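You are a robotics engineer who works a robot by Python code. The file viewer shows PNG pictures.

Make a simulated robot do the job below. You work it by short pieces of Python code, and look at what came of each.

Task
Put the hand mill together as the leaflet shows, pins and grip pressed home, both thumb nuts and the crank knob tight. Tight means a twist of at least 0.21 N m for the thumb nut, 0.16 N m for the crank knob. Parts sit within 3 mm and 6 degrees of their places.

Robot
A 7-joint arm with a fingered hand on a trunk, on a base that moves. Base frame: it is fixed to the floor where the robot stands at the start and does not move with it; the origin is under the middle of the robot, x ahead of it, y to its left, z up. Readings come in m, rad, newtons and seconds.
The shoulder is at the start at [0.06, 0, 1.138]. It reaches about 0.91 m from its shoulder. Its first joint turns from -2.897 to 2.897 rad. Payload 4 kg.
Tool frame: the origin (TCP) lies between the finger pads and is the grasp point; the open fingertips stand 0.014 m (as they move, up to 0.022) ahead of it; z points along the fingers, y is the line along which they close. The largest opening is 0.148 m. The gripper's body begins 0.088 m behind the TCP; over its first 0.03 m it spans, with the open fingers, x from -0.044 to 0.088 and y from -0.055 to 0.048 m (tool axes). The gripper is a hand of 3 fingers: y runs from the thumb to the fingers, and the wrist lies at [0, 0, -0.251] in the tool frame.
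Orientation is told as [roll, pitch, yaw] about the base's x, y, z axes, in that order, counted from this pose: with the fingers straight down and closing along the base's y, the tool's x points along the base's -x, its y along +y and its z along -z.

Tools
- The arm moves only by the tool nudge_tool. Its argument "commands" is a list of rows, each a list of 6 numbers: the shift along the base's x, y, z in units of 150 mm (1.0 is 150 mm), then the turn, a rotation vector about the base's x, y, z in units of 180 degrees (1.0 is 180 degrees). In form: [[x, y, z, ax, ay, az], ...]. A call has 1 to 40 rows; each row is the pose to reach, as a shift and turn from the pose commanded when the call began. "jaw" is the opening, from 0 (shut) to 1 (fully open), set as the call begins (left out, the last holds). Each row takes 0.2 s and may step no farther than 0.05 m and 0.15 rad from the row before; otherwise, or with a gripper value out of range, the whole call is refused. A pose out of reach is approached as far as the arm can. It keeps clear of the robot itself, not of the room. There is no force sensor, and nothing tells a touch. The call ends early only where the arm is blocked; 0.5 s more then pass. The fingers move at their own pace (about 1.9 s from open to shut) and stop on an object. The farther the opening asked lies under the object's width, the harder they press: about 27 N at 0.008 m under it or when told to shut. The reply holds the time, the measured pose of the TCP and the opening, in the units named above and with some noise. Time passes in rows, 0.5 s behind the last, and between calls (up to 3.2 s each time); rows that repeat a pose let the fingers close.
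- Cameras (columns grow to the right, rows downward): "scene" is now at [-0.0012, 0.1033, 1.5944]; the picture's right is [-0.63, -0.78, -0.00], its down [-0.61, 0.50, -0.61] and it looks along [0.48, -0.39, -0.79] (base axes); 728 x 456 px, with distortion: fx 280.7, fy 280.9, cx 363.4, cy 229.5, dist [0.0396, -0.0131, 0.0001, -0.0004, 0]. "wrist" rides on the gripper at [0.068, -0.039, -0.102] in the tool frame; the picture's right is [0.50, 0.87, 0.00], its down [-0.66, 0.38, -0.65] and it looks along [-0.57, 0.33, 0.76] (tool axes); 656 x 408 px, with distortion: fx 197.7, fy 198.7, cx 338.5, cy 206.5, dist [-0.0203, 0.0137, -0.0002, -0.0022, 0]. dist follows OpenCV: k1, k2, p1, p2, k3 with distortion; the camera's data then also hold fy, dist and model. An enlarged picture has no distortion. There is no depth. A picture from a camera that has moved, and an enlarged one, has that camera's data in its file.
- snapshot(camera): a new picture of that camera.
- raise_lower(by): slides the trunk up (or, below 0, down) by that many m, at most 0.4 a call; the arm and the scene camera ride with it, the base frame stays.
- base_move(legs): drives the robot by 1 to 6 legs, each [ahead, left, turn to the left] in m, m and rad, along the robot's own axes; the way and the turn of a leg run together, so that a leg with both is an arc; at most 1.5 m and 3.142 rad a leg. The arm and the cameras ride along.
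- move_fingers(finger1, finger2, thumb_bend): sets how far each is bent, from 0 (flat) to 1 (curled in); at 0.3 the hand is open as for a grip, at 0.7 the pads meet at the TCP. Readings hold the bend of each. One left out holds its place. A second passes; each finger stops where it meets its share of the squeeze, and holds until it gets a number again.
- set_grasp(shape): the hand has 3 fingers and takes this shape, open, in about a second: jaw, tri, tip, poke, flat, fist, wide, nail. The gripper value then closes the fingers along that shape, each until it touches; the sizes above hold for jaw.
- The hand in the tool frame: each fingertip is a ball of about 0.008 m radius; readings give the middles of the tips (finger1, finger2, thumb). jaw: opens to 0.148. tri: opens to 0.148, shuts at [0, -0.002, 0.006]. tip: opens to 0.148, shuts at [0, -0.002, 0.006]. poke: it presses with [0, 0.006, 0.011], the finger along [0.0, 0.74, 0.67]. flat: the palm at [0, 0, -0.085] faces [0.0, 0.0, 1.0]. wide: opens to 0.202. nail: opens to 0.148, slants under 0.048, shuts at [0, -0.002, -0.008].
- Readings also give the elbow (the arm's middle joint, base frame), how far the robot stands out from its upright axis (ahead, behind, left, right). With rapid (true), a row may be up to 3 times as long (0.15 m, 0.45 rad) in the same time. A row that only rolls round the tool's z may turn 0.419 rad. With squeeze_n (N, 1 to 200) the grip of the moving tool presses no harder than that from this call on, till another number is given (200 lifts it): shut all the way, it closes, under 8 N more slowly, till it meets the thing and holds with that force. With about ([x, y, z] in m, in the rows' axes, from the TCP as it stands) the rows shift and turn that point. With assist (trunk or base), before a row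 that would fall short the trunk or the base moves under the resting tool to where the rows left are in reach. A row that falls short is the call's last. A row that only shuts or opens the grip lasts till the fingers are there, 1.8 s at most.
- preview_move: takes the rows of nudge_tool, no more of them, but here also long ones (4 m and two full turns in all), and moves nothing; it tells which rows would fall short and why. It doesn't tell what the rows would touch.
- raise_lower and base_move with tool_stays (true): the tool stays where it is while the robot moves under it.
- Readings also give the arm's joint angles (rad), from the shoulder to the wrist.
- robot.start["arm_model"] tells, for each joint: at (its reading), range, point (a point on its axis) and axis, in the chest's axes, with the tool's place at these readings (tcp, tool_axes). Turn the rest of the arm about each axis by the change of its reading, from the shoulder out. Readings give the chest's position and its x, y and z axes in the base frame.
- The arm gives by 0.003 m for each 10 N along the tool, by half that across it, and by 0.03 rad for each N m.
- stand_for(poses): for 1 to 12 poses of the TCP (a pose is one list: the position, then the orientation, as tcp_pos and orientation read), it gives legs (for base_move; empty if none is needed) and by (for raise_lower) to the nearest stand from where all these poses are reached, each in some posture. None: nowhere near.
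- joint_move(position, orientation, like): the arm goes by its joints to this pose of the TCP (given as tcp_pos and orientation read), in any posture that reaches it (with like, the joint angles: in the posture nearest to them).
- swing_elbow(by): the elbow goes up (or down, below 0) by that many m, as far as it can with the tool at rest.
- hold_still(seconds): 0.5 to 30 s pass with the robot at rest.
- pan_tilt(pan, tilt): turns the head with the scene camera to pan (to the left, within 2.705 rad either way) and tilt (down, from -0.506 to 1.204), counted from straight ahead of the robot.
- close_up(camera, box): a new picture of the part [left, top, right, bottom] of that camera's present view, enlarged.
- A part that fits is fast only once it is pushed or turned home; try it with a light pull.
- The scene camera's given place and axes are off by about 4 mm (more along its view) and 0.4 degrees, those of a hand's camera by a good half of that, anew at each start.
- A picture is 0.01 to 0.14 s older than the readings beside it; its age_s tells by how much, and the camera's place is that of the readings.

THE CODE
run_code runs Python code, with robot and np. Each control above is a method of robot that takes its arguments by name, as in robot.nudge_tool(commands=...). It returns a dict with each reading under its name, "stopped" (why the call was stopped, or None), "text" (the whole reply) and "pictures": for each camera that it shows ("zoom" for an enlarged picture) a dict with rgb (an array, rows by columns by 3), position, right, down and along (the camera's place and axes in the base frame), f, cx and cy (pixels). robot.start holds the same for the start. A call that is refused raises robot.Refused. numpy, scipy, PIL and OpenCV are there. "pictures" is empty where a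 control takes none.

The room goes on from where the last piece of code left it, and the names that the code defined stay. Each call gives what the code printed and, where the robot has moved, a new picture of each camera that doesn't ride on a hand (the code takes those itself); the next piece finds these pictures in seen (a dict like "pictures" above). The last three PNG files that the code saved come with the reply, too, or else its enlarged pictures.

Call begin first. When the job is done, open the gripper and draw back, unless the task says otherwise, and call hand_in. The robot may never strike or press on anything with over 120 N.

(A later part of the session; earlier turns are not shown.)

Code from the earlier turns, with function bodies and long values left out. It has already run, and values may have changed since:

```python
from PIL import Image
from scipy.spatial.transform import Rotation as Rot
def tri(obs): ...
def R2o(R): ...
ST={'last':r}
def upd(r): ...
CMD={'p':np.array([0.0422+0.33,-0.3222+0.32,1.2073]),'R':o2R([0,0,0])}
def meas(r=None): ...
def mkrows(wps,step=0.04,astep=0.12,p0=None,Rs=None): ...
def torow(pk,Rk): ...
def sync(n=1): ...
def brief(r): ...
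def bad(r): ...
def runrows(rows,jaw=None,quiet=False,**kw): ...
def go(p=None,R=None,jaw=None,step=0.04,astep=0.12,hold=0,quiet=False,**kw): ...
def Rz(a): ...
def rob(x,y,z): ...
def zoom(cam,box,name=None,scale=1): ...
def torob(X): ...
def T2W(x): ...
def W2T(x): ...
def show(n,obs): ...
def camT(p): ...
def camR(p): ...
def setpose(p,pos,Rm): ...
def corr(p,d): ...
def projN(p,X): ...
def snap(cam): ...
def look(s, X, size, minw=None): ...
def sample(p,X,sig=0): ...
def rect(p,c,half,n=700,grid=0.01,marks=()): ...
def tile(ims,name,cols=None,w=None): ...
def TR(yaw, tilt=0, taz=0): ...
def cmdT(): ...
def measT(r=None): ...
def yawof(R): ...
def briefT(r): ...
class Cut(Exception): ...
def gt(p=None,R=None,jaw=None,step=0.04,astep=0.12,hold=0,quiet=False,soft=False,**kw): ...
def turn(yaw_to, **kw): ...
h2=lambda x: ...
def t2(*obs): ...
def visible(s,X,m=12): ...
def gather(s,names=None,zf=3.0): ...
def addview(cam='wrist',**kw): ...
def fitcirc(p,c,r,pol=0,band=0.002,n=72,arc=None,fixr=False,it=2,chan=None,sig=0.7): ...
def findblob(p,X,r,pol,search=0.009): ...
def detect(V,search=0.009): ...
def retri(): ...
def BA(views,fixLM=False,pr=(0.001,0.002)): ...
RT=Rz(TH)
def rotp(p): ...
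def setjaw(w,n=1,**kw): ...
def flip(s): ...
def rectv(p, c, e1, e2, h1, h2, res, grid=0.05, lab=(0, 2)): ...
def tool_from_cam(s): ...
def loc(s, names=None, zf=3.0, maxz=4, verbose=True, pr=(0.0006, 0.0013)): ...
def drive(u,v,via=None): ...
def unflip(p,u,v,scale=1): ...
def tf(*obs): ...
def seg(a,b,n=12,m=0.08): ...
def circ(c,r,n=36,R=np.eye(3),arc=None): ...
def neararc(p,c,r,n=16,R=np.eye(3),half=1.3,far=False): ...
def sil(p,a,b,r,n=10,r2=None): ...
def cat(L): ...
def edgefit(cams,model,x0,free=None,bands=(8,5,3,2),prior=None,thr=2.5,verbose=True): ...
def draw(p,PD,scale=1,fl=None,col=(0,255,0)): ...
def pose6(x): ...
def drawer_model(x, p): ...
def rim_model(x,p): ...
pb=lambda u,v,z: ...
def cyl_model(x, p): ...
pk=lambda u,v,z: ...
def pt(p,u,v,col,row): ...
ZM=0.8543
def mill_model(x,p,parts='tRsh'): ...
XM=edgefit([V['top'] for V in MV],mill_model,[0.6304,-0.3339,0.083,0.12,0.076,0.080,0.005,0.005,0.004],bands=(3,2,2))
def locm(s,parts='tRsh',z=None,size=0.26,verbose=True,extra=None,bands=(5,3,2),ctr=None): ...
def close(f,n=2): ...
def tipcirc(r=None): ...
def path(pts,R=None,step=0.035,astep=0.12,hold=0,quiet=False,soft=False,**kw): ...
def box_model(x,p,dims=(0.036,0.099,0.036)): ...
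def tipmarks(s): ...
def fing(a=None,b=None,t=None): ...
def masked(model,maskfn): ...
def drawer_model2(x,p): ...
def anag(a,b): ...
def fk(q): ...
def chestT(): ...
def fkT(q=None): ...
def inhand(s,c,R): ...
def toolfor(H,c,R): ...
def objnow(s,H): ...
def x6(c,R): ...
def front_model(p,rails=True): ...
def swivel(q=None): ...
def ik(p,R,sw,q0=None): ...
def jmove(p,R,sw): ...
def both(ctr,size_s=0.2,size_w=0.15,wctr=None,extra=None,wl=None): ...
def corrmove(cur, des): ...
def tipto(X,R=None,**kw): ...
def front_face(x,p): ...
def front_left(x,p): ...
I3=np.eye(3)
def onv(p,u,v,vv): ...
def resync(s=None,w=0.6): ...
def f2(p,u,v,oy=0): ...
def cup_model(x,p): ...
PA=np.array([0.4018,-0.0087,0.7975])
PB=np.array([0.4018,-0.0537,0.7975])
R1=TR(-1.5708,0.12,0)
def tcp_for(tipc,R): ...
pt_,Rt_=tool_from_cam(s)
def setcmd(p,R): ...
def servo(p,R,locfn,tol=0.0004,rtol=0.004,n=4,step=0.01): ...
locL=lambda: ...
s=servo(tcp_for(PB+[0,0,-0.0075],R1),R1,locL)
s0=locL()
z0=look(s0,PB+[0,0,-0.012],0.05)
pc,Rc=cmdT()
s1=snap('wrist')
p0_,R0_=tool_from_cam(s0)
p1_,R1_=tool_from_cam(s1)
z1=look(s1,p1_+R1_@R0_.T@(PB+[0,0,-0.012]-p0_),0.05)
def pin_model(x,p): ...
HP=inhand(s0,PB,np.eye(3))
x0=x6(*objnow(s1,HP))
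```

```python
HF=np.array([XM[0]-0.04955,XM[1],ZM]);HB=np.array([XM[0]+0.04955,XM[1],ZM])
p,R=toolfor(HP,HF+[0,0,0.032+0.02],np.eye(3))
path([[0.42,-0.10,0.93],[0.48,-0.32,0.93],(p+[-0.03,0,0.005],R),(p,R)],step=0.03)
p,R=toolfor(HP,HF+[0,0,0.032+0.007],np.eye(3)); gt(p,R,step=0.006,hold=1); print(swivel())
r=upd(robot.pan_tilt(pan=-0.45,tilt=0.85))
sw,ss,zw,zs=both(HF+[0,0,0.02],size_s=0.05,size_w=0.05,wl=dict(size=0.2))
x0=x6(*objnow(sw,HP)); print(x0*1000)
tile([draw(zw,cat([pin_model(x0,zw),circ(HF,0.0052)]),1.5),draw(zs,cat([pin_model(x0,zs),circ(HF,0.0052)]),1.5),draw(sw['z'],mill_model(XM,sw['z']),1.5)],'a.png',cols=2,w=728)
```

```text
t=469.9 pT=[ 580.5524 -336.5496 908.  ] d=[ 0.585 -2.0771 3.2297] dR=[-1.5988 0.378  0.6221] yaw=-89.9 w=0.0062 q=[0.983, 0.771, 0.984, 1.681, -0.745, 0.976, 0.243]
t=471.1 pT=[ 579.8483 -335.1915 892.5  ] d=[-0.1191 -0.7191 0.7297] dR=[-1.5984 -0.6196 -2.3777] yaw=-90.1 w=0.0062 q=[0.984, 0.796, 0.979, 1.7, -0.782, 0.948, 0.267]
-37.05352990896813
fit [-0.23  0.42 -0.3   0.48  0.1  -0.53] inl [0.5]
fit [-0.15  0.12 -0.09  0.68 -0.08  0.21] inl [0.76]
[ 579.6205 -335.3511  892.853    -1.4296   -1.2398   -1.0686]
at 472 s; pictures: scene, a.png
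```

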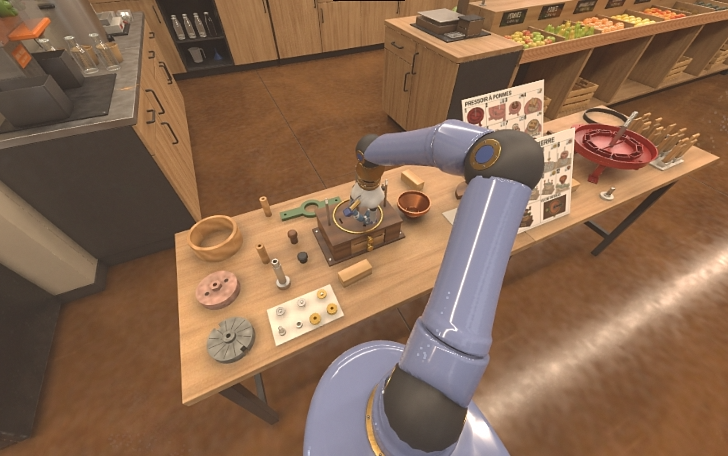

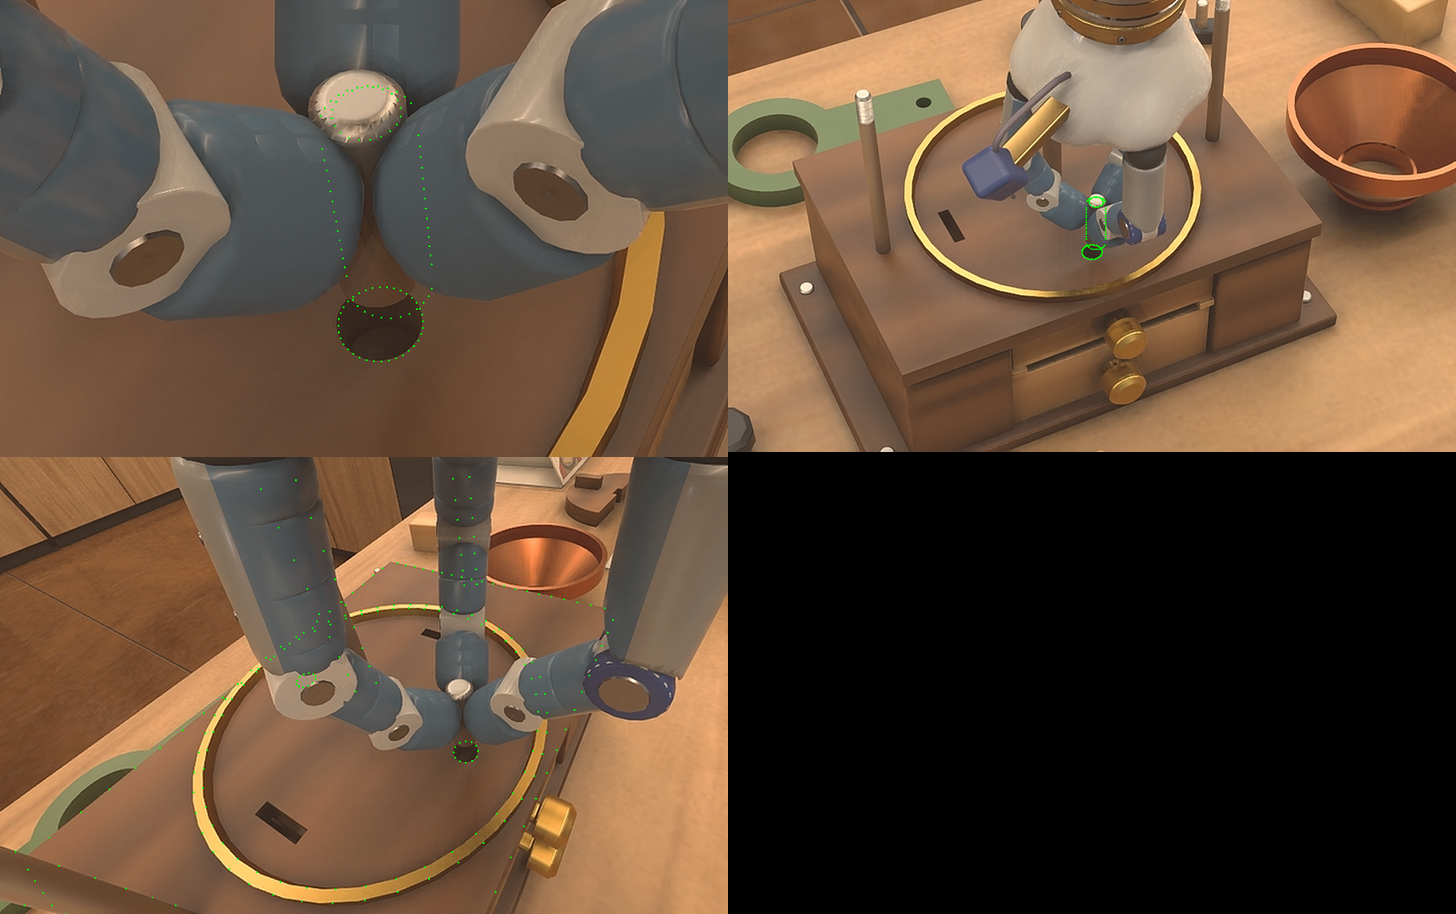

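```python
def pin_model2(x,p):
    c,R=pose6([*x[:5],0]); a=R[:,2]
    L=[circ(c,0.0035,16,R),neararc(p,c-a*0.0015,0.005,12,R,1.3,far=True),neararc(p,c-a*0.0305,0.005,14,R,1.1)]
    if p['cam']=='scene': L.append(sil(p,c-a*0.018,c-a*0.030,0.005,6))
    return cat(L)
xi=x0.copy(); xi[:3]+=[0.0007,0.0004,0.0015]
xp=edgefit([zw,zs],pin_model2,xi,free=range(5),bands=(6,4,3,2),prior=[.0015]*3+[.05,.05,1],thr=1.5)
c,R=pose6(xp); print('bottom',(c-R[:,2]*0.032-HF)*1000)
def crop(p,PD,X,half=60,scale=6,gain=1.0):
    I=draw(p,PD,scale,fl=False) if PD is not None else Image.fromarray(p['rgb']).resize((p['rgb'].shape[1]*scale,p['rgb'].shape[0]*scale),Image.LANCZOS)
    u,v=(projN(p,X)+0.5)*scale; I=I.crop((int(u-half*scale),int(v-half*scale),int(u+half*scale),int(v+half*scale)))
    if gain!=1: I=I.point(lambda q:min(255,int(q*gain)))
    return I.rotate(180) if p['cam']=='wrist' else I
tile([crop(zw,cat([pin_model2(xp,zw),circ(HF,0.0052)]),HF+[0,0,0.02],160,2,1.5),crop(zs,cat([pin_model2(xp,zs),circ(HF,0.0052)]),HF+[0,0,0.018],53,6,1.5)],'a.png')
```

```text
fit [ 580.78 -336.45  893.44   29.87  -22.48   -1.07] inl [0.64, 0.67]
bottom [ 0.5816 -1.6692  7.163 ]
at 472 s; pictures: a.png
```

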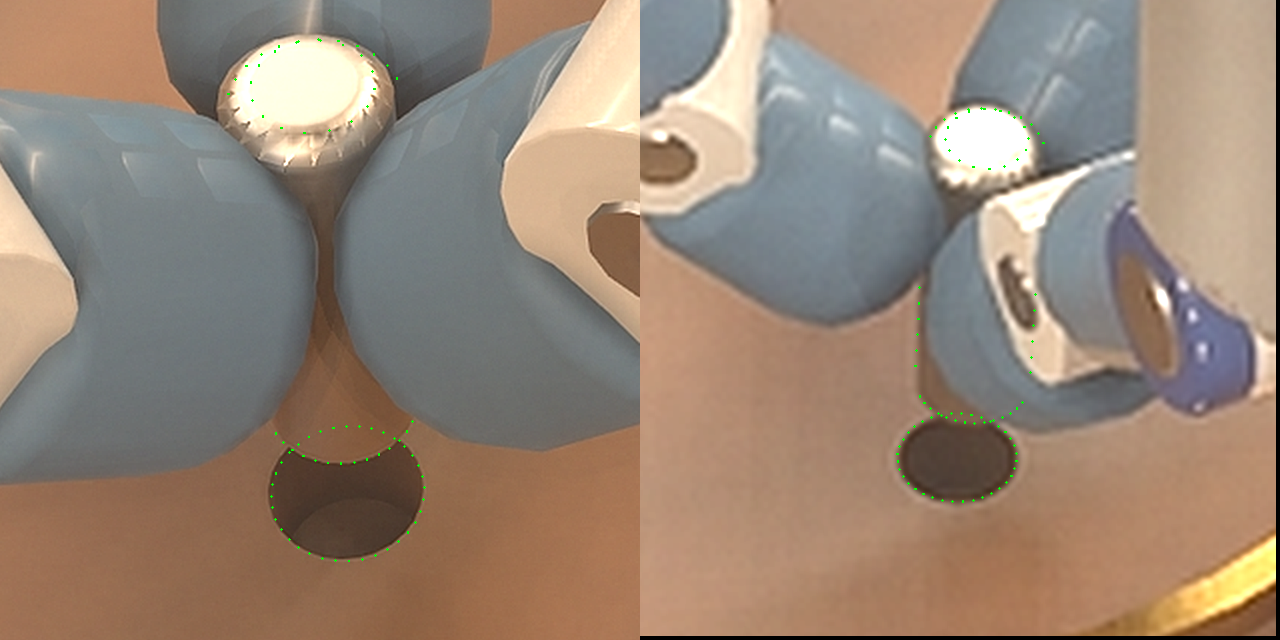

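```python
def pin_meas(hole,x0,prior=0.001,show=True):
    sw,ss,zw,zs=both(hole+[0,0,0.02],size_s=0.05,size_w=0.05,wl=dict(size=0.2))
    xi=x6(*objnow(sw,HP)) if x0 is None else x0
    xp=edgefit([zw,zs],pin_model2,xi,free=range(5),bands=(6,4,3,2),prior=[prior]*3+[.03,.03,1],thr=1.5)
    c,R=pose6(xp); print('bottom',(c-R[:,2]*0.032-hole)*1000,'top',(c-hole)*1000)
    if show: tile([crop(zw,cat([pin_model2(xp,zw),circ(hole,0.0052)]),hole+[0,0,0.018],160,2,1.3),crop(zs,cat([pin_model2(xp,zs),circ(hole,0.0052)]),hole+[0,0,0.016],53,6,1.3)],'a.png')
    return xp,sw
xp[:2]+=[0.0003,0.0002]; xp[3]-=0.006; xp[4]+=0.009
cur=pose6([*xp[:5],0]); HP=inhand(sw,*cur)
gt(*corrmove(cur,(HF+[0,0,0.032+0.0025],I3)),step=0.003,hold=2)
xp,sw=pin_meas(HF,None)
```

```text
t=472.9 pT=[ 578.3202 -333.8631 888.5  ] d=[-1.4622 -1.7752 1.397 ] dR=[-0.7444 -2.1308 -2.4806] yaw=-90.0 w=0.0071 q=[0.956, 0.794, 0.958, 1.702, -0.799, 0.951, 0.29]
fit [ 0.77 -1.31 -0.86 -0.06 -0.27 -1.41] inl [0.48]
fit [-0.07  0.13 -0.12  0.56  0.09  0.24] inl [0.76]
fit [ 581.07 -334.78  889.26    5.85    6.11   -0.12] inl [0.74, 0.52]
bottom [-0.0527 -0.7659  2.9625] top [ 0.1426 -0.9532 34.9614]
at 473 s; pictures: scene, a.png
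```

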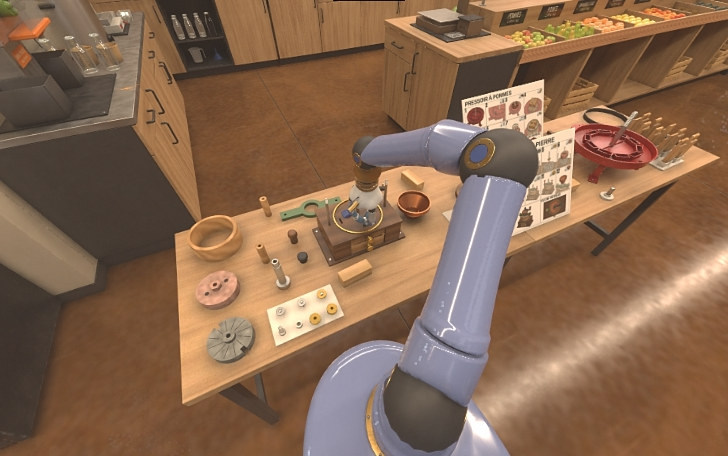

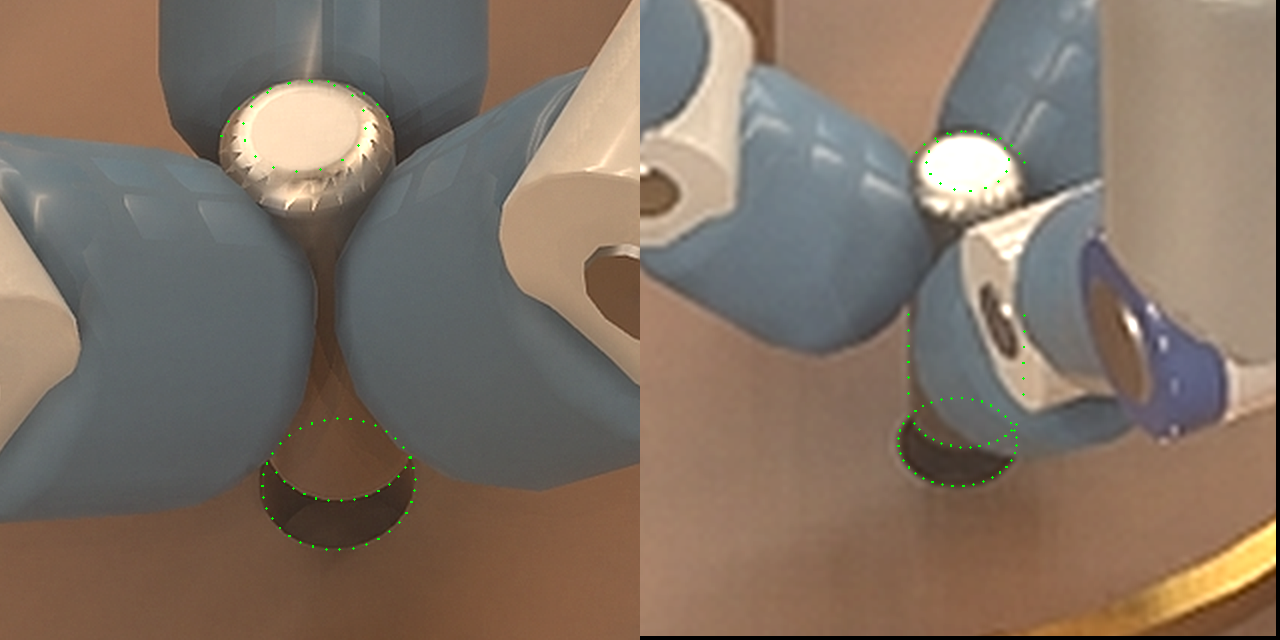

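```python
cur=pose6([*xp[:5],0]); HP=inhand(sw,*cur)
pc,Rc=cmdT(); gt(pc+[0,0.0007,-0.001],hold=1,quiet=True); gt(pc+[0,0.0007,-0.007],step=0.0015,hold=1)
print(np.array(ST['last']['fingertips'])*1000)
xp,sw=pin_meas(HF,None); print('tool',(tool_from_cam(sw)[0]-cmdT()[0])*1000)
```

```text
t=474.5 pT=[ 579.9923 -332.444  880.8  ] d=[ 0.2099 -1.0561 0.697 ] dR=[-0.7413 -3.1313 -0.457 ] yaw=-89.9 w=0.0074 q=[0.944, 0.803, 0.946, 1.707, -0.812, 0.935, 0.302]
[[ 9.6  5.5  4.5]
 [-8.6  6.1  5.4]
 [ 0.  -9.5  4.6]]
fit [-0.52 -0.69  0.64  0.07 -0.92 -1.31] inl [0.48]
fit [-0.12  0.14 -0.13  0.61 -0.07  0.15] inl [0.71]
fit [ 582.15 -333.42  881.83   -9.68   -8.85    1.05] inl [0.45, 0.41]
bottom [ 1.5094  0.0964 -4.4703] top [ 1.2263  0.4061 27.5269]
tool [-0.8003 -1.1092  0.4078]
at 475 s; pictures: scene, a.png
```

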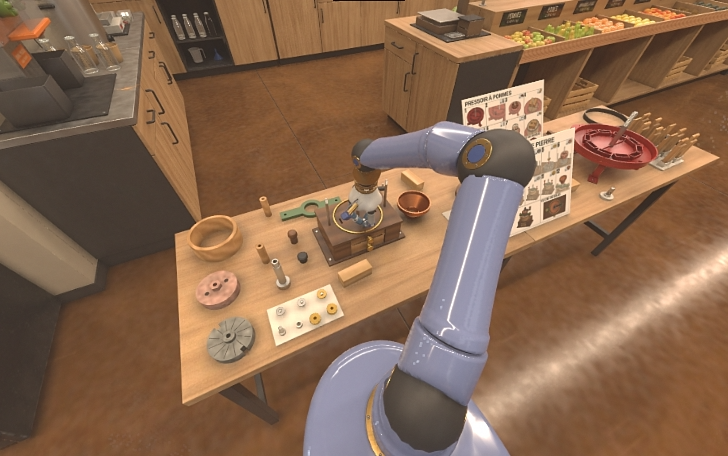

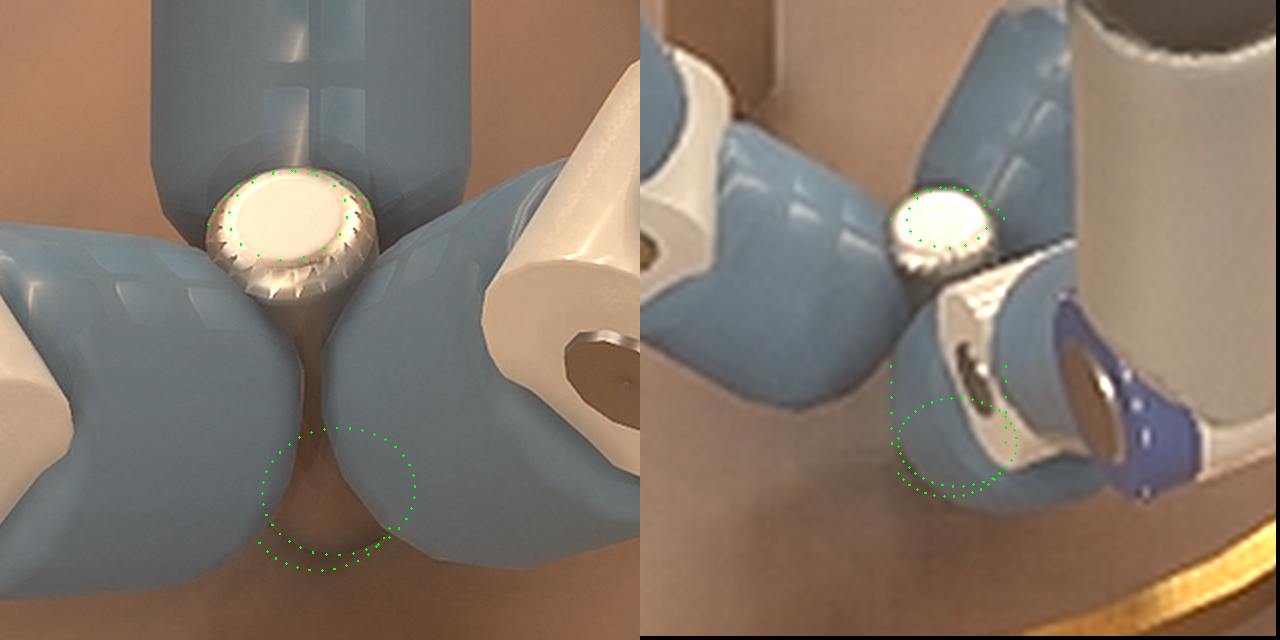

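```python
pc,Rc=cmdT(); gt(pc+[-0.0008,-0.0003,-0.0075],step=0.0015,hold=2)
print(np.array(ST['last']['fingertips'])*1000)
def pintop_model(x,p):
    c=np.array(x[:3]); return cat([circ(c,0.0035,20),neararc(p,c-[0,0,0.0015],0.005,16,I3,1.4,far=True)])
def pin_top(hole,h0):
    sw,ss,zw,zs=both(hole+[0,0,0.02],size_s=0.05,size_w=0.05,wl=dict(size=0.2))
    x=edgefit([zw,zs],pintop_model,hole+[0,0,h0],bands=(12,8,4,3,2),prior=[.0005,.0005,.004],thr=3)
    print('top',(x-hole)*1000,'tool-cmd',(tool_from_cam(sw)[0]-cmdT()[0])*1000)
    tile([crop(zw,cat([pintop_model(x,zw),circ(hole,0.0052)]),hole+[0,0,0.018],160,2,1.0),crop(zs,cat([pintop_model(x,zs),circ(hole,0.0052)]),hole+[0,0,0.016],53,6,1.0)],'a.png')
    return x
pin_top(HF,0.023)
```

```text
t=476.2 pT=[ 579.7299 -331.8952 876.7  ] d=[ 0.7475 -0.2073 4.097 ] dR=[-1.7383 -4.1328 0.5687] yaw=-89.8 w=0.0081 q=[0.941, 0.806, 0.939, 1.71, -0.817, 0.927, 0.305]
[[ 9.6  5.5  4.5]
 [-8.6  6.1  5.4]
 [ 0.  -9.5  4.6]]
fit [ 0.01  0.22 -0.27  0.33 -0.41 -0.34] inl [0.46]
fit [-0.14  0.16 -0.07  0.56  0.03  0.19] inl [0.72]
fit [ 581.29 -332.74  880.31] inl [0.42, 0.56]
top [ 0.3725  1.0788 26.0111] tool-cmd [-0.0032 -0.8826  4.3451]
at 476 s; pictures: scene, a.png
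```

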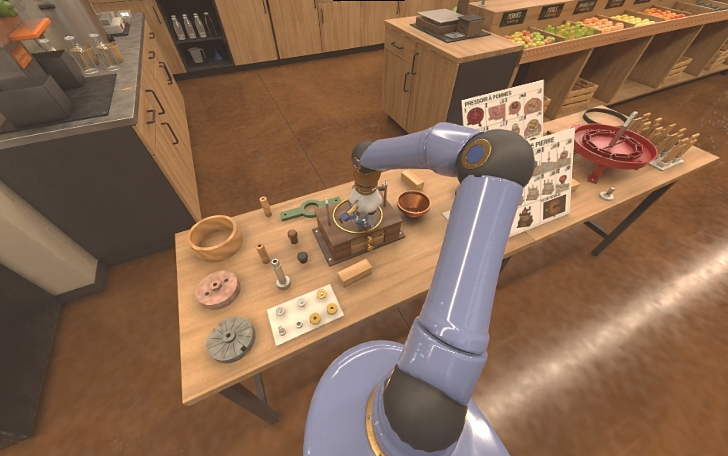

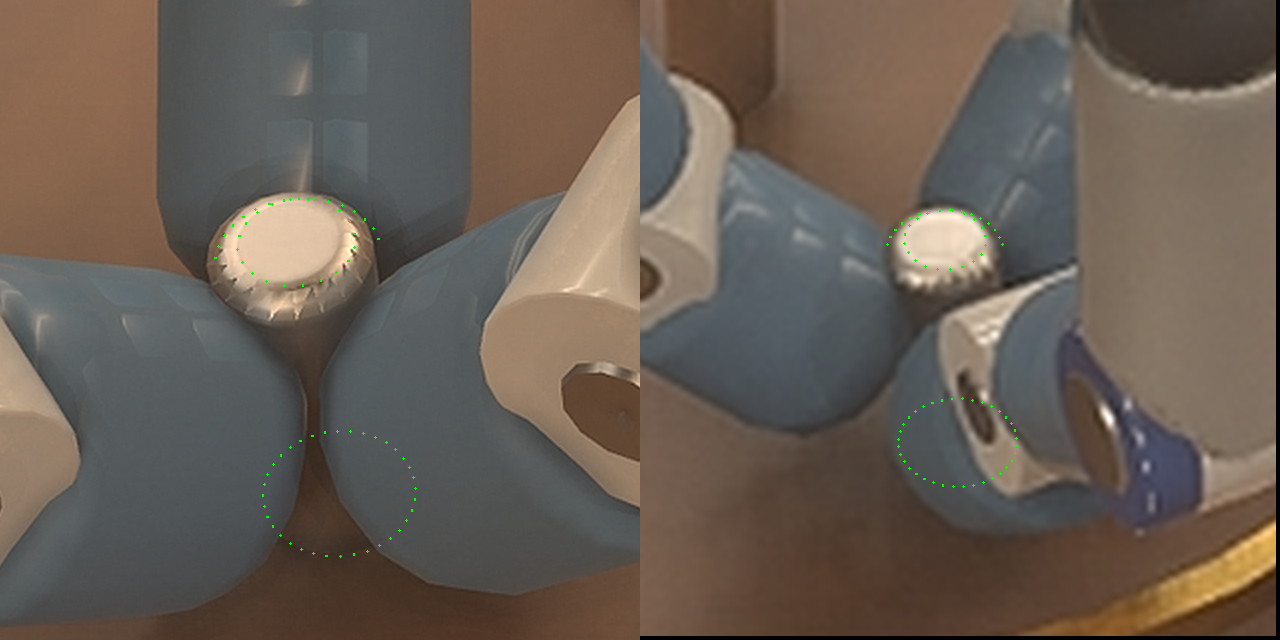

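```python
r=close(200)
pc,Rc=cmdT(); gt(pc+[-0.0005,-0.001,0],hold=1,quiet=True); gt(pc+[-0.0005,-0.001,-0.007],step=0.0015,hold=2)
print(np.array(ST['last']['fingertips'])*1000)
pin_top(HF,0.0235)
```

```text
closed w 0.0081 [[ 9.6  5.5  4.5]
 [-9.4  4.8  4.6]
 [-0.1 -7.8  4.5]]
t=478.8 pT=[ 578.0004 -332.3942 871.4  ] d=[-0.482  0.2937 5.797 ] dR=[-1.731 -9.1313 0.6894] yaw=-89.8 w=0.008 q=[0.942, 0.81, 0.93, 1.719, -0.822, 0.909, 0.307]
[[ 9.6  5.5  4.5]
 [-8.8  6.3  3.7]
 [ 0.3 -7.   4.6]]
fit [ 1.01 -0.26 -0.37 -0.25 -0.09 -0.02] inl [0.45]
fit [-0.06  0.12 -0.12  0.53  0.07  0.32] inl [0.71]
fit [ 580.93 -333.46  876.05] inl [0.69, 0.53]
top [ 0.0068  0.3683 21.7508] tool-cmd [-0.9059 -0.6138  5.8716]
at 479 s; pictures: scene, a.png
```

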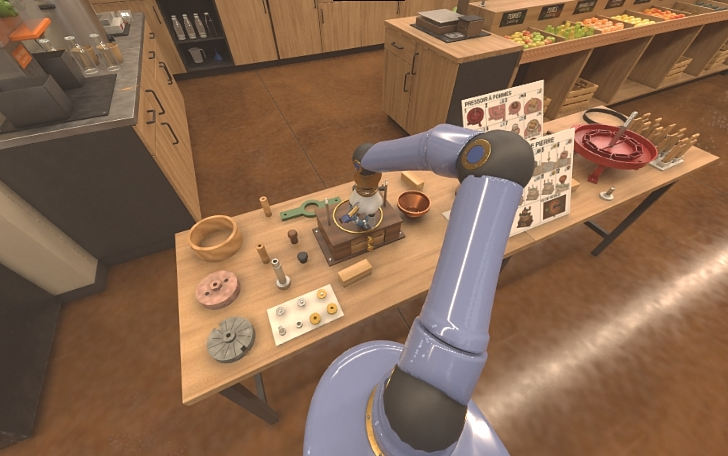

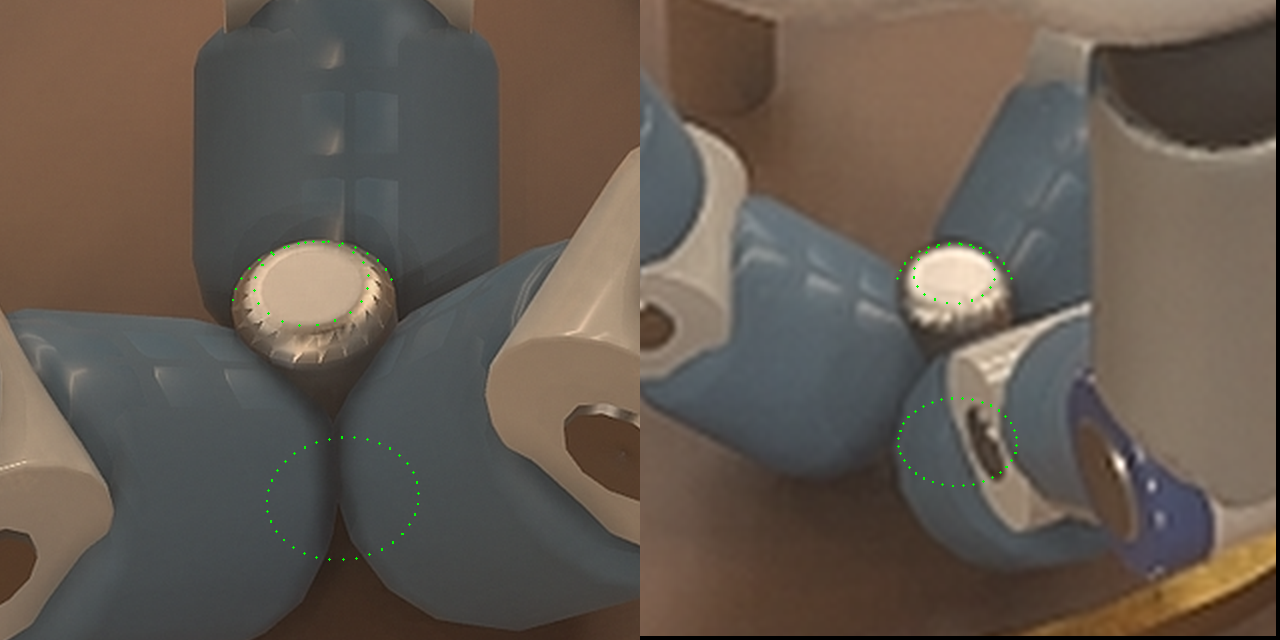

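```python
pc,Rc=cmdT(); gt(pc+[0,0,-0.004],step=0.0015,hold=2)
pin_top(HF,0.022)
gt(pc+[0,0,0.0055],step=0.002,hold=1)
r=setjaw(0.024,2,squeeze_n=12)
pc,Rc=cmdT(); gt(pc+[-0.003,0,0.03],step=0.008,hold=1)
pin_top(HF,0.022)
```

```text
t=479.9 pT=[ 578.1242 -332.4625 872.2  ] d=[-0.3582 0.2253 10.597 ] dR=[ 0.2719 -11.1281  0.7265] yaw=-89.8 w=0.0082 q=[0.939, 0.81, 0.927, 1.723, -0.826, 0.904, 0.312]
fit [-0.27 -0.34  0.12 -0.7  -0.21 -0.22] inl [0.47]
fit [-0.16  0.12 -0.09  0.54  0.03  0.26] inl [0.71]
fit [ 581.07 -333.48  875.93] inl [0.72, 0.53]
top [ 0.1482  0.3475 21.6345] tool-cmd [-1.0639 -0.2798  9.0448]
t=481.2 pT=[ 578.7414 -332.0763 873.  ] d=[0.2589 0.6115 1.897 ] dR=[-0.7354 -6.1308 0.6139] yaw=-89.8 w=0.008 q=[0.941, 0.808, 0.929, 1.717, -0.815, 0.913, 0.304]
t=484.2 pT=[ 575.0793 -334.1737 902.9  ] d=[-0.4032 -1.4859 1.797 ] dR=[-0.7424 -4.1306 -1.4333] yaw=-89.9 w=0.0261 q=[0.976, 0.766, 0.981, 1.709, -0.778, 0.969, 0.279]
fit [-0.26 -0.77 -0.69  0.52  0.   -1.48] inl [0.52]
fit [-0.18  0.16 -0.09  0.42 -0.06  0.19] inl [0.73]
fit [ 580.72 -334.06  875.84] inl [0.5, 0.58]
top [-0.1986 -0.2394 21.5363] tool-cmd [-1.0907 -1.0111  0.3981]
at 484 s; pictures: scene, a.png
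```

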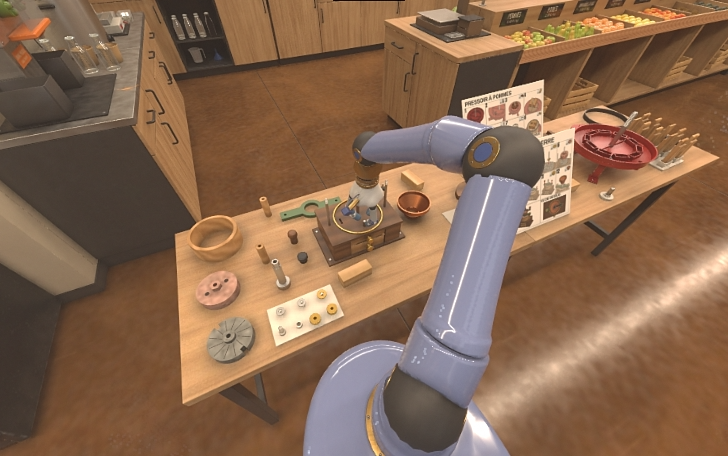

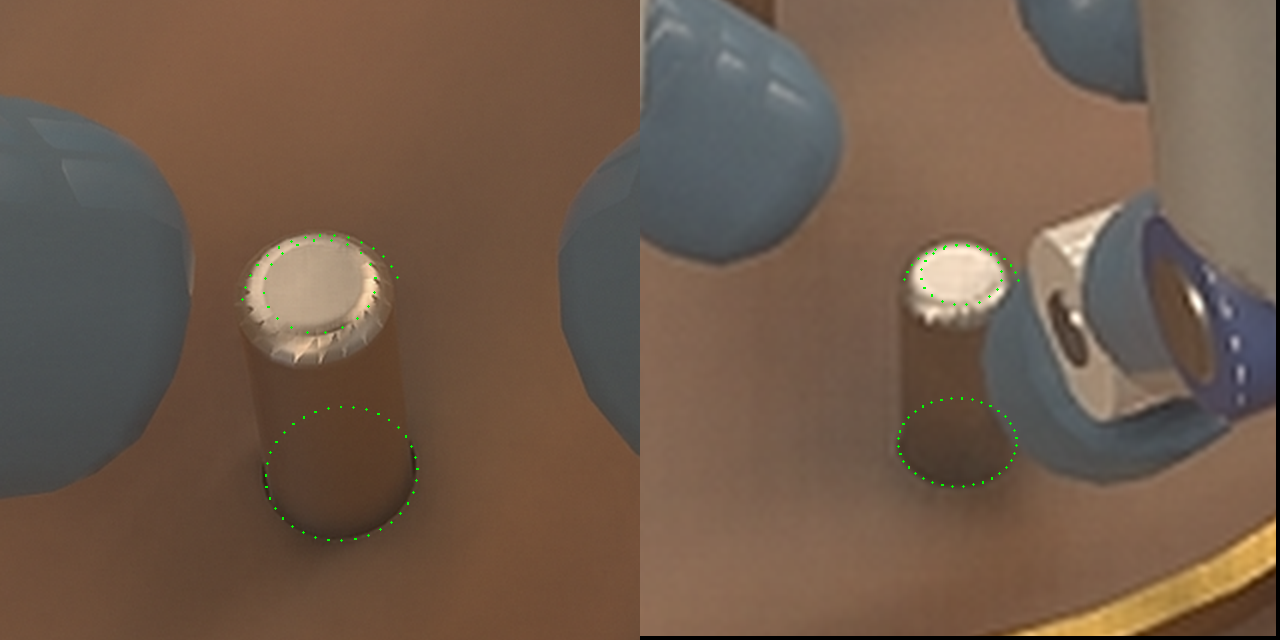

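```python
setcmd(*measT())
path([[0.54,-0.334,0.92],[0.48,-0.32,0.94],([0.42,-0.08,0.94],R1),tcp_for(PA+[0,0,0.05],R1)],step=0.03)
gt(tcp_for(PA+[0,0,0.014],R1),R1,step=0.012,hold=2)
s=servo(tcp_for(PA+[0,0,0.014],R1),R1,locL,n=2)
gt(tcp_for(PA+[0,0,-0.0065],R1),R1,step=0.005,hold=2)
s=servo(tcp_for(PA+[0,0,-0.0065],R1),R1,locL,tol=0.0006)
a=draw(look(s,PA,0.06),cup_model([*PA[:2],0.7735,0.009,0.765,0.005,0.7975,0.0035],s))
r=close(12)
s0=locL(); HP=inhand(s0,PA+[0.0003,0.0004,0.001],I3)
pc,Rc=cmdT(); gt(pc+[0,0,0.016],step=0.004,quiet=True); gt(pc+[0,0,0.06],step=0.015,hold=1); print(np.array(ST['last']['fingertips'])*1000)
s1=snap('wrist'); z1=look(s1,objnow(s1,HP)[0]-[0,0,0.012],0.05)
tile([a,draw(z1,pin_model(x6(*objnow(s1,HP)),z1))],'a.png')
```

```text
t=488.9 pT=[401.3438 -6.1816 851.4  ] d=[ 0.2621 2.5184 -2.0569] dR=[-2.9872 5.0079 -5.3075] yaw=-90.3 w=0.0261 q=[0.222, 0.49, 0.911, 2.285, -0.85, 0.62, 1.346]
t=490.2 pT=[403.2821 -6.7672 815.6  ] d=[ 2.2004 1.9328 -1.8569] dR=[-4.9871 5.0132 -5.3125] yaw=-90.3 w=0.0261 q=[0.11, 0.564, 0.773, 2.292, -0.991, 0.545, 1.466]
 servo err [ 0.67  1.72 -3.1 ] [-4.7  4.2 -5.3]
 servo err [-0.26 -0.59  0.61] [ 3.3 -1.2  3.3]
t=492.2 pT=[401.49  -9.574 798.3 ] d=[ 0.4082 -0.874  1.3431] dR=[3.9959 2.0074 3.704 ] yaw=-89.8 w=0.0261 q=[0.061, 0.593, 0.703, 2.304, -1.073, 0.49, 1.529]
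 servo err [ 0.47 -0.33  0.12] [3.4 0.7 3.5]
 servo err [0.24 0.66 0.29] [-3.7  3.4 -5. ]
 servo err [-0.31 -0.35 -0.93] [-2.8 -6.8  2.4]
 servo err [ 0.68 -0.2   0.65] [3.3 0.5 3.4]
closed w 0.0066 [[  8.4   4.4   4.3]
 [-10.7   5.9   4.8]
 [  0.4  -9.8   5.5]]
t=497.4 pT=[400.2668 -9.3025 860.4  ] d=[-1.4903 -0.3997 2.7923] dR=[ 0.657 -1.4485 -0.678 ] yaw=-89.9 w=0.0073 q=[0.265, 0.457, 0.942, 2.297, -0.81, 0.616, 1.293]
[[  8.4   4.4   4.3]
 [-10.7   5.9   4.8]
 [  0.4  -9.8   5.5]]
at 497 s; pictures: scene, a.png
```

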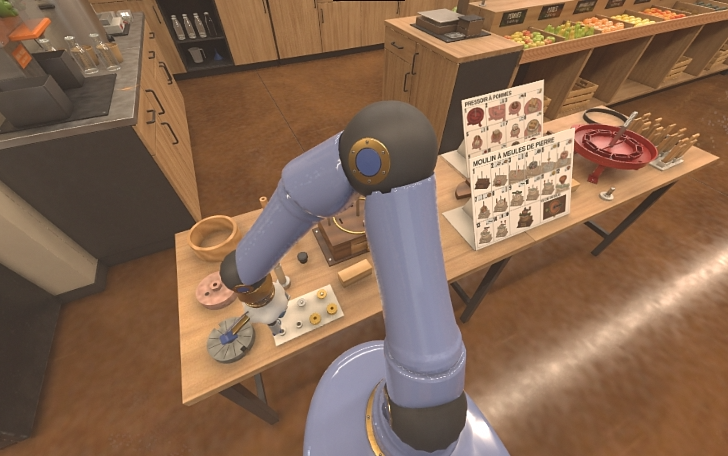

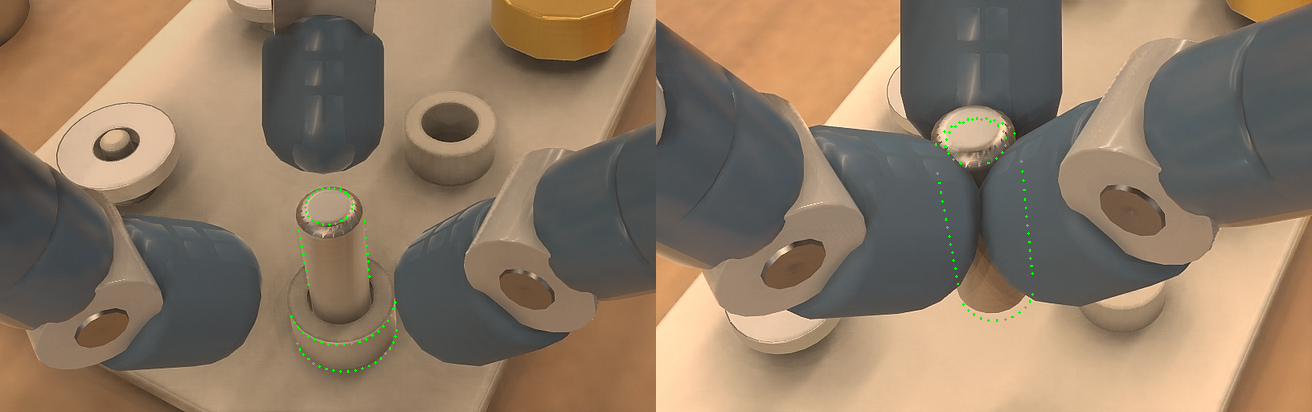

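```python
gt([0.43,-0.05,1.0]); gt([0.46,-0.15,1.05])
r=upd(robot.raise_lower(by=0.098)); sync()
drive(0.13,-0.27)
pc,Rc=cmdT(); gt([0.58,-0.25,1.13],R1)
R2=Rz(np.pi)@R1
gt(R=Rz(1.5)@R1); gt(R=R2); print(swivel())
p,R=toolfor(HP,HB+[0,0,0.032+0.02],Rz(np.pi)); print(p)
for sw_ in(-20,-35,-50): 
    q,c=ik(p,R,sw_); print(q,c,fkT(q)[2][3:6].round(3).tolist())
```

```text
t=498.7 pT=[432.2407 -50.1392 999.7  ] d=[ 2.2407 -0.1392 -0.3  ] dR=[ 1.6548 -0.4422 3.3255] yaw=-89.6 w=0.0073 q=[0.922, 0.201, 1.452, 2.096, -0.316, 0.937, 0.695]
t=500.0 pT=[ 459.2222 -151.9497 1052.9  ] d=[-0.7778 -1.9497 2.9  ] dR=[-2.3449 2.5518 -8.6671] yaw=-90.3 w=0.0078 q=[1.436, 0.269, 1.73, 1.983, -0.332, 1.108, 0.428]
robot [ 0.129  -0.2716  1.1517] head 0.0010619018025748717 None t=503.1 pT=[ 560.7865 -236.3  1149.3  ] d=[0. 0. 0.] dR=[0. 0. 0.] yaw=-90.5 w=0.0072 q=[1.428, 0.276, 1.726, 1.984, -0.342, 1.11, 0.44]
t=503.8 pT=[ 580.9386 -247.3463 1129.3  ] d=[ 0.9386 2.6537 -0.7  ] dR=[ 2.0005 5.9997 -0.294 ] yaw=-90.0 w=0.007 q=[1.222, 0.305, 1.487, 1.96, -0.379, 1.072, 0.414]
t=506.8 pT=[ 580.1885 -249.4362 1129.2  ] d=[ 0.1885 0.5638 -0.8  ] dR=[-1.8554 2.1345 1.702 ] yaw=-4.0 w=0.0061 q=[1.164, 0.784, 1.702, 1.876, -0.698, 1.361, -0.799]
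t=510.1 pT=[ 579.4734 -249.1221 1129.7  ] d=[-0.5266 0.8779 -0.3  ] dR=[0.9989 1.0015 3.1078] yaw=90.2 w=0.0074 q=[0.944, 1.031, 1.785, 1.759, -0.902, 1.73, -2.232]
-72.14149693051762
[ 0.6807 -0.3335  0.9052]
[ 0.4272  0.8722  0.4632  1.5396 -0.4491  0.9605 -2.9465] 1.084499784025259e-22 [[0.45, -0.372, 1.345], [0.55, -0.368, 1.3], [0.71, -0.332, 1.154]]
[ 0.6101  0.9756  0.7655  1.5396 -0.731   1.0639 -2.765 ] 3.668287709955633e-24 [[0.444, -0.419, 1.32], [0.546, -0.403, 1.281], [0.71, -0.332, 1.154]]
[ 0.7394  1.1151  1.0223  1.5396 -0.9735  1.2036 -2.6305] 1.875019833498516e-30 [[0.44, -0.458, 1.284], [0.542, -0.433, 1.254], [0.71, -0.332, 1.154]]
at 510 s; pictures: scene
```

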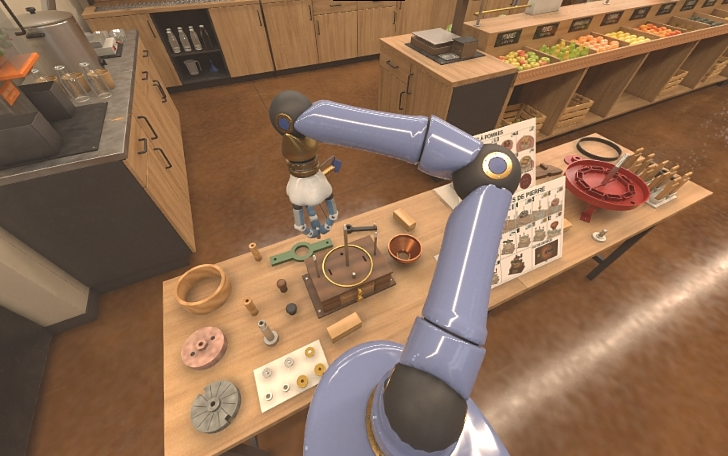

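```python
path([[0.70,-0.28,1.13],[0.71,-0.334,1.10],[0.70,-0.334,0.94],(p,R)],step=0.03); print(swivel(),fkT()[2][3:6].round(3).tolist())
p,R=toolfor(HP,HB+[0,0,0.032+0.007],Rz(np.pi)); gt(p,R,step=0.005,hold=2)
r=upd(robot.pan_tilt(pan=-0.35,tilt=0.9))
xp,sw=pin_meas(HB,None,prior=0.0015)
```

```text
t=513.8 pT=[ 681.0081 -332.6483 905.  ] d=[ 0.2696 0.8511 -0.1883] dR=[ 3.1767 0.2018 -5.1451] yaw=89.9 w=0.0073 q=[0.848, 1.346, 1.335, 1.548, -1.262, 1.442, -2.506]
-71.40689493741085 [[0.435, -0.496, 1.216], [0.539, -0.462, 1.201], [0.71, -0.333, 1.152]]
t=515.1 pT=[ 680.6128 -333.8032 891.7  ] d=[-0.1257 -0.3038 -0.4883] dR=[ 3.1767 0.2018 -5.1451] yaw=89.9 w=0.0074 q=[0.843, 1.361, 1.314, 1.545, -1.276, 1.421, -2.508]
fit [-0.32  0.14 -0.1  -0.81  0.73 -0.49] inl [0.53]
fit [-0.1   0.08 -0.05  0.34 -0.2  -0.03] inl [0.85]
fit [ 678.18 -332.53  889.84   40.85   23.17 3137.11] inl [0.26, 0.65]
bottom [-2.5806  2.5984  3.5743] top [-1.8395  1.2916 35.539 ]
at 516 s; pictures: scene, a.png
```

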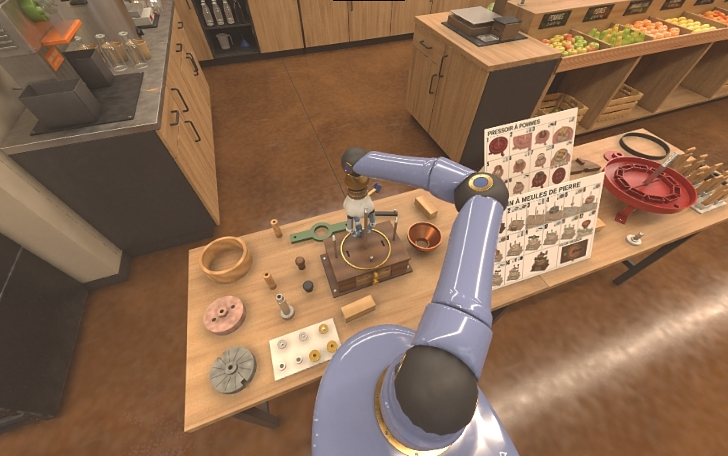

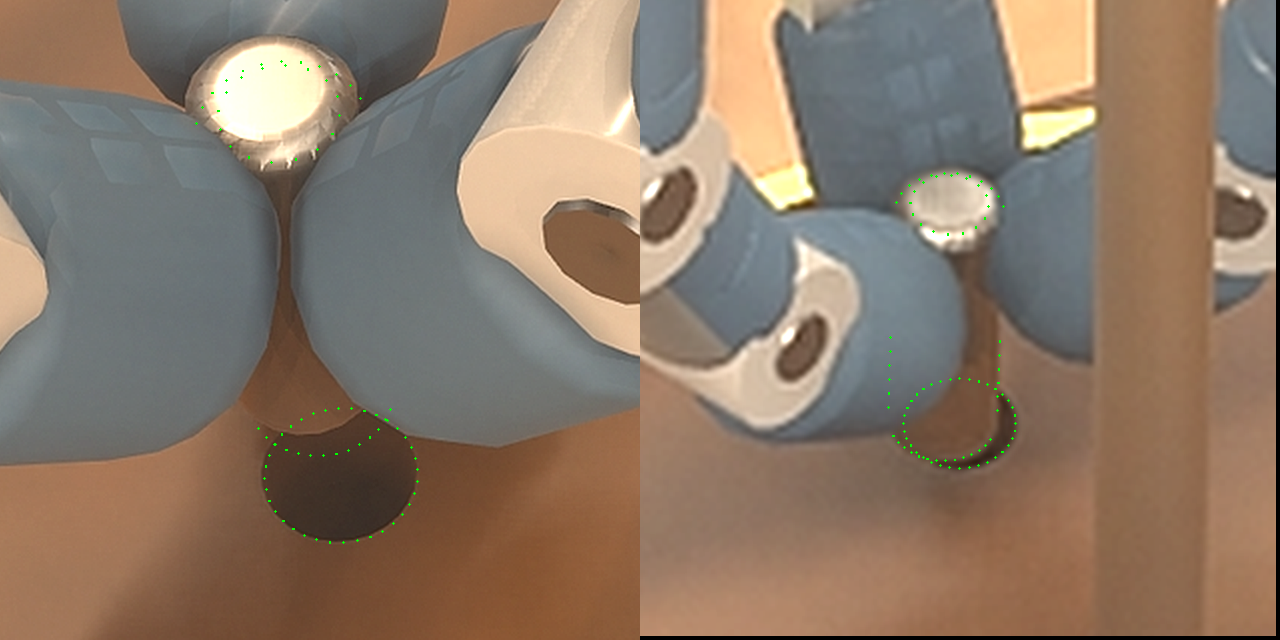

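```python
def uncrop(p,X,half,scale,x,y):
    u,v=(projN(p,X)+0.5)*scale; x0_,y0_=int(u-half*scale),int(v-half*scale); n=2*half*scale
    if p['cam']=='wrist': x,y=n-1-x,n-1-y
    return (p,(x0_+x+0.5)/scale-0.5,(y0_+y+0.5)/scale-0.5)
sw,ss,zw,zs=both(HB+[0,0,0.02],size_s=0.05,size_w=0.05,wl=dict(size=0.2))
X,e=tri([uncrop(zw,HB+[0,0,0.018],160,2,268,93),uncrop(zs,HB+[0,0,0.016],53,6,310,200)]);print((X-HB)*1000,e)
xp=edgefit([zw,zs],pin_model2,[*X,0.06,0.04,0],free=range(5),bands=(8,6,4,3,2),prior=[.001]*3+[.05,.05,1],thr=1.5)
c,R=pose6(xp); print('bottom',(c-R[:,2]*0.032-HB)*1000,'top',(c-HB)*1000)
tile([crop(zw,cat([pin_model2(xp,zw),circ(HB,0.0052)]),HB+[0,0,0.018],160,2,1.3),crop(zs,cat([pin_model2(xp,zs),circ(HB,0.0052)]),HB+[0,0,0.016],53,6,1.3)],'a.png')
```

```text
fit [-0.32  0.14 -0.09 -0.83  0.71 -0.49] inl [0.53]
fit [-0.09  0.08 -0.07  0.36 -0.21 -0.06] inl [0.86]
[-2.3455  1.3944 36.8761] [0.0, 0.0]
fit [ 677.18 -332.23  891.17   42.11   25.63    0.  ] inl [0.64, 0.67]
bottom [-3.6634  2.9422  4.9136] top [-2.8436  1.5953 36.8747]
at 516 s; pictures: a.png
```

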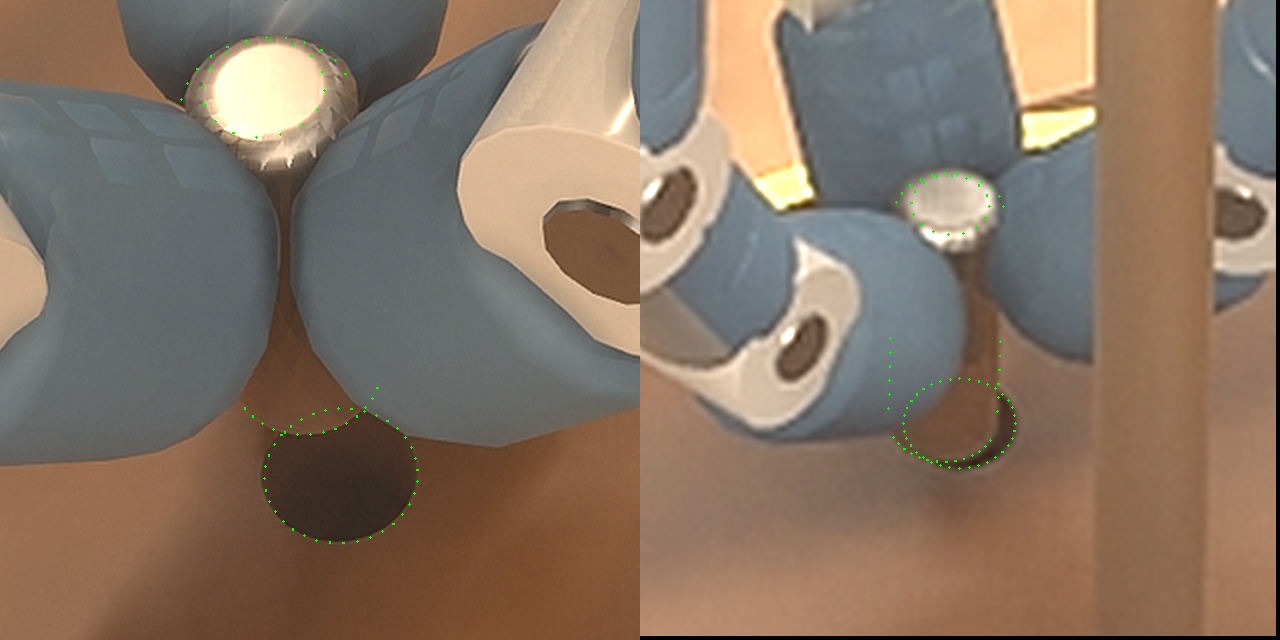

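```python
cur=pose6([*xp[:5],0]); HP=inhand(sw,*cur)
gt(*corrmove(cur,(HB+[0,0,0.032+0.003],I3)),step=0.002,astep=0.02,hold=2)
xp,sw=pin_meas(HB,None)
```

```text
t=517.2 pT=[ 683.7983 -333.3004 888.7  ] d=[ 0.2439 1.7486 -1.7571] dR=[-1.6322 -3.2904 -1.3736] yaw=89.9 w=0.0075 q=[0.829, 1.344, 1.295, 1.566, -1.312, 1.405, -2.473]
fit [ 0.27 -0.35 -0.39 -0.22 -0.14 -0.37] inl [0.49]
fit [-0.12 -0.04 -0.06  0.46 -0.25 -0.08] inl [0.86]
fit [ 680.86 -333.78  889.66   -2.42    3.05    3.87] inl [0.57, 0.7]
bottom [ 0.7416 -0.0347  3.3574] top [ 0.8393  0.0426 35.3571]
at 517 s; pictures: scene, a.png
```

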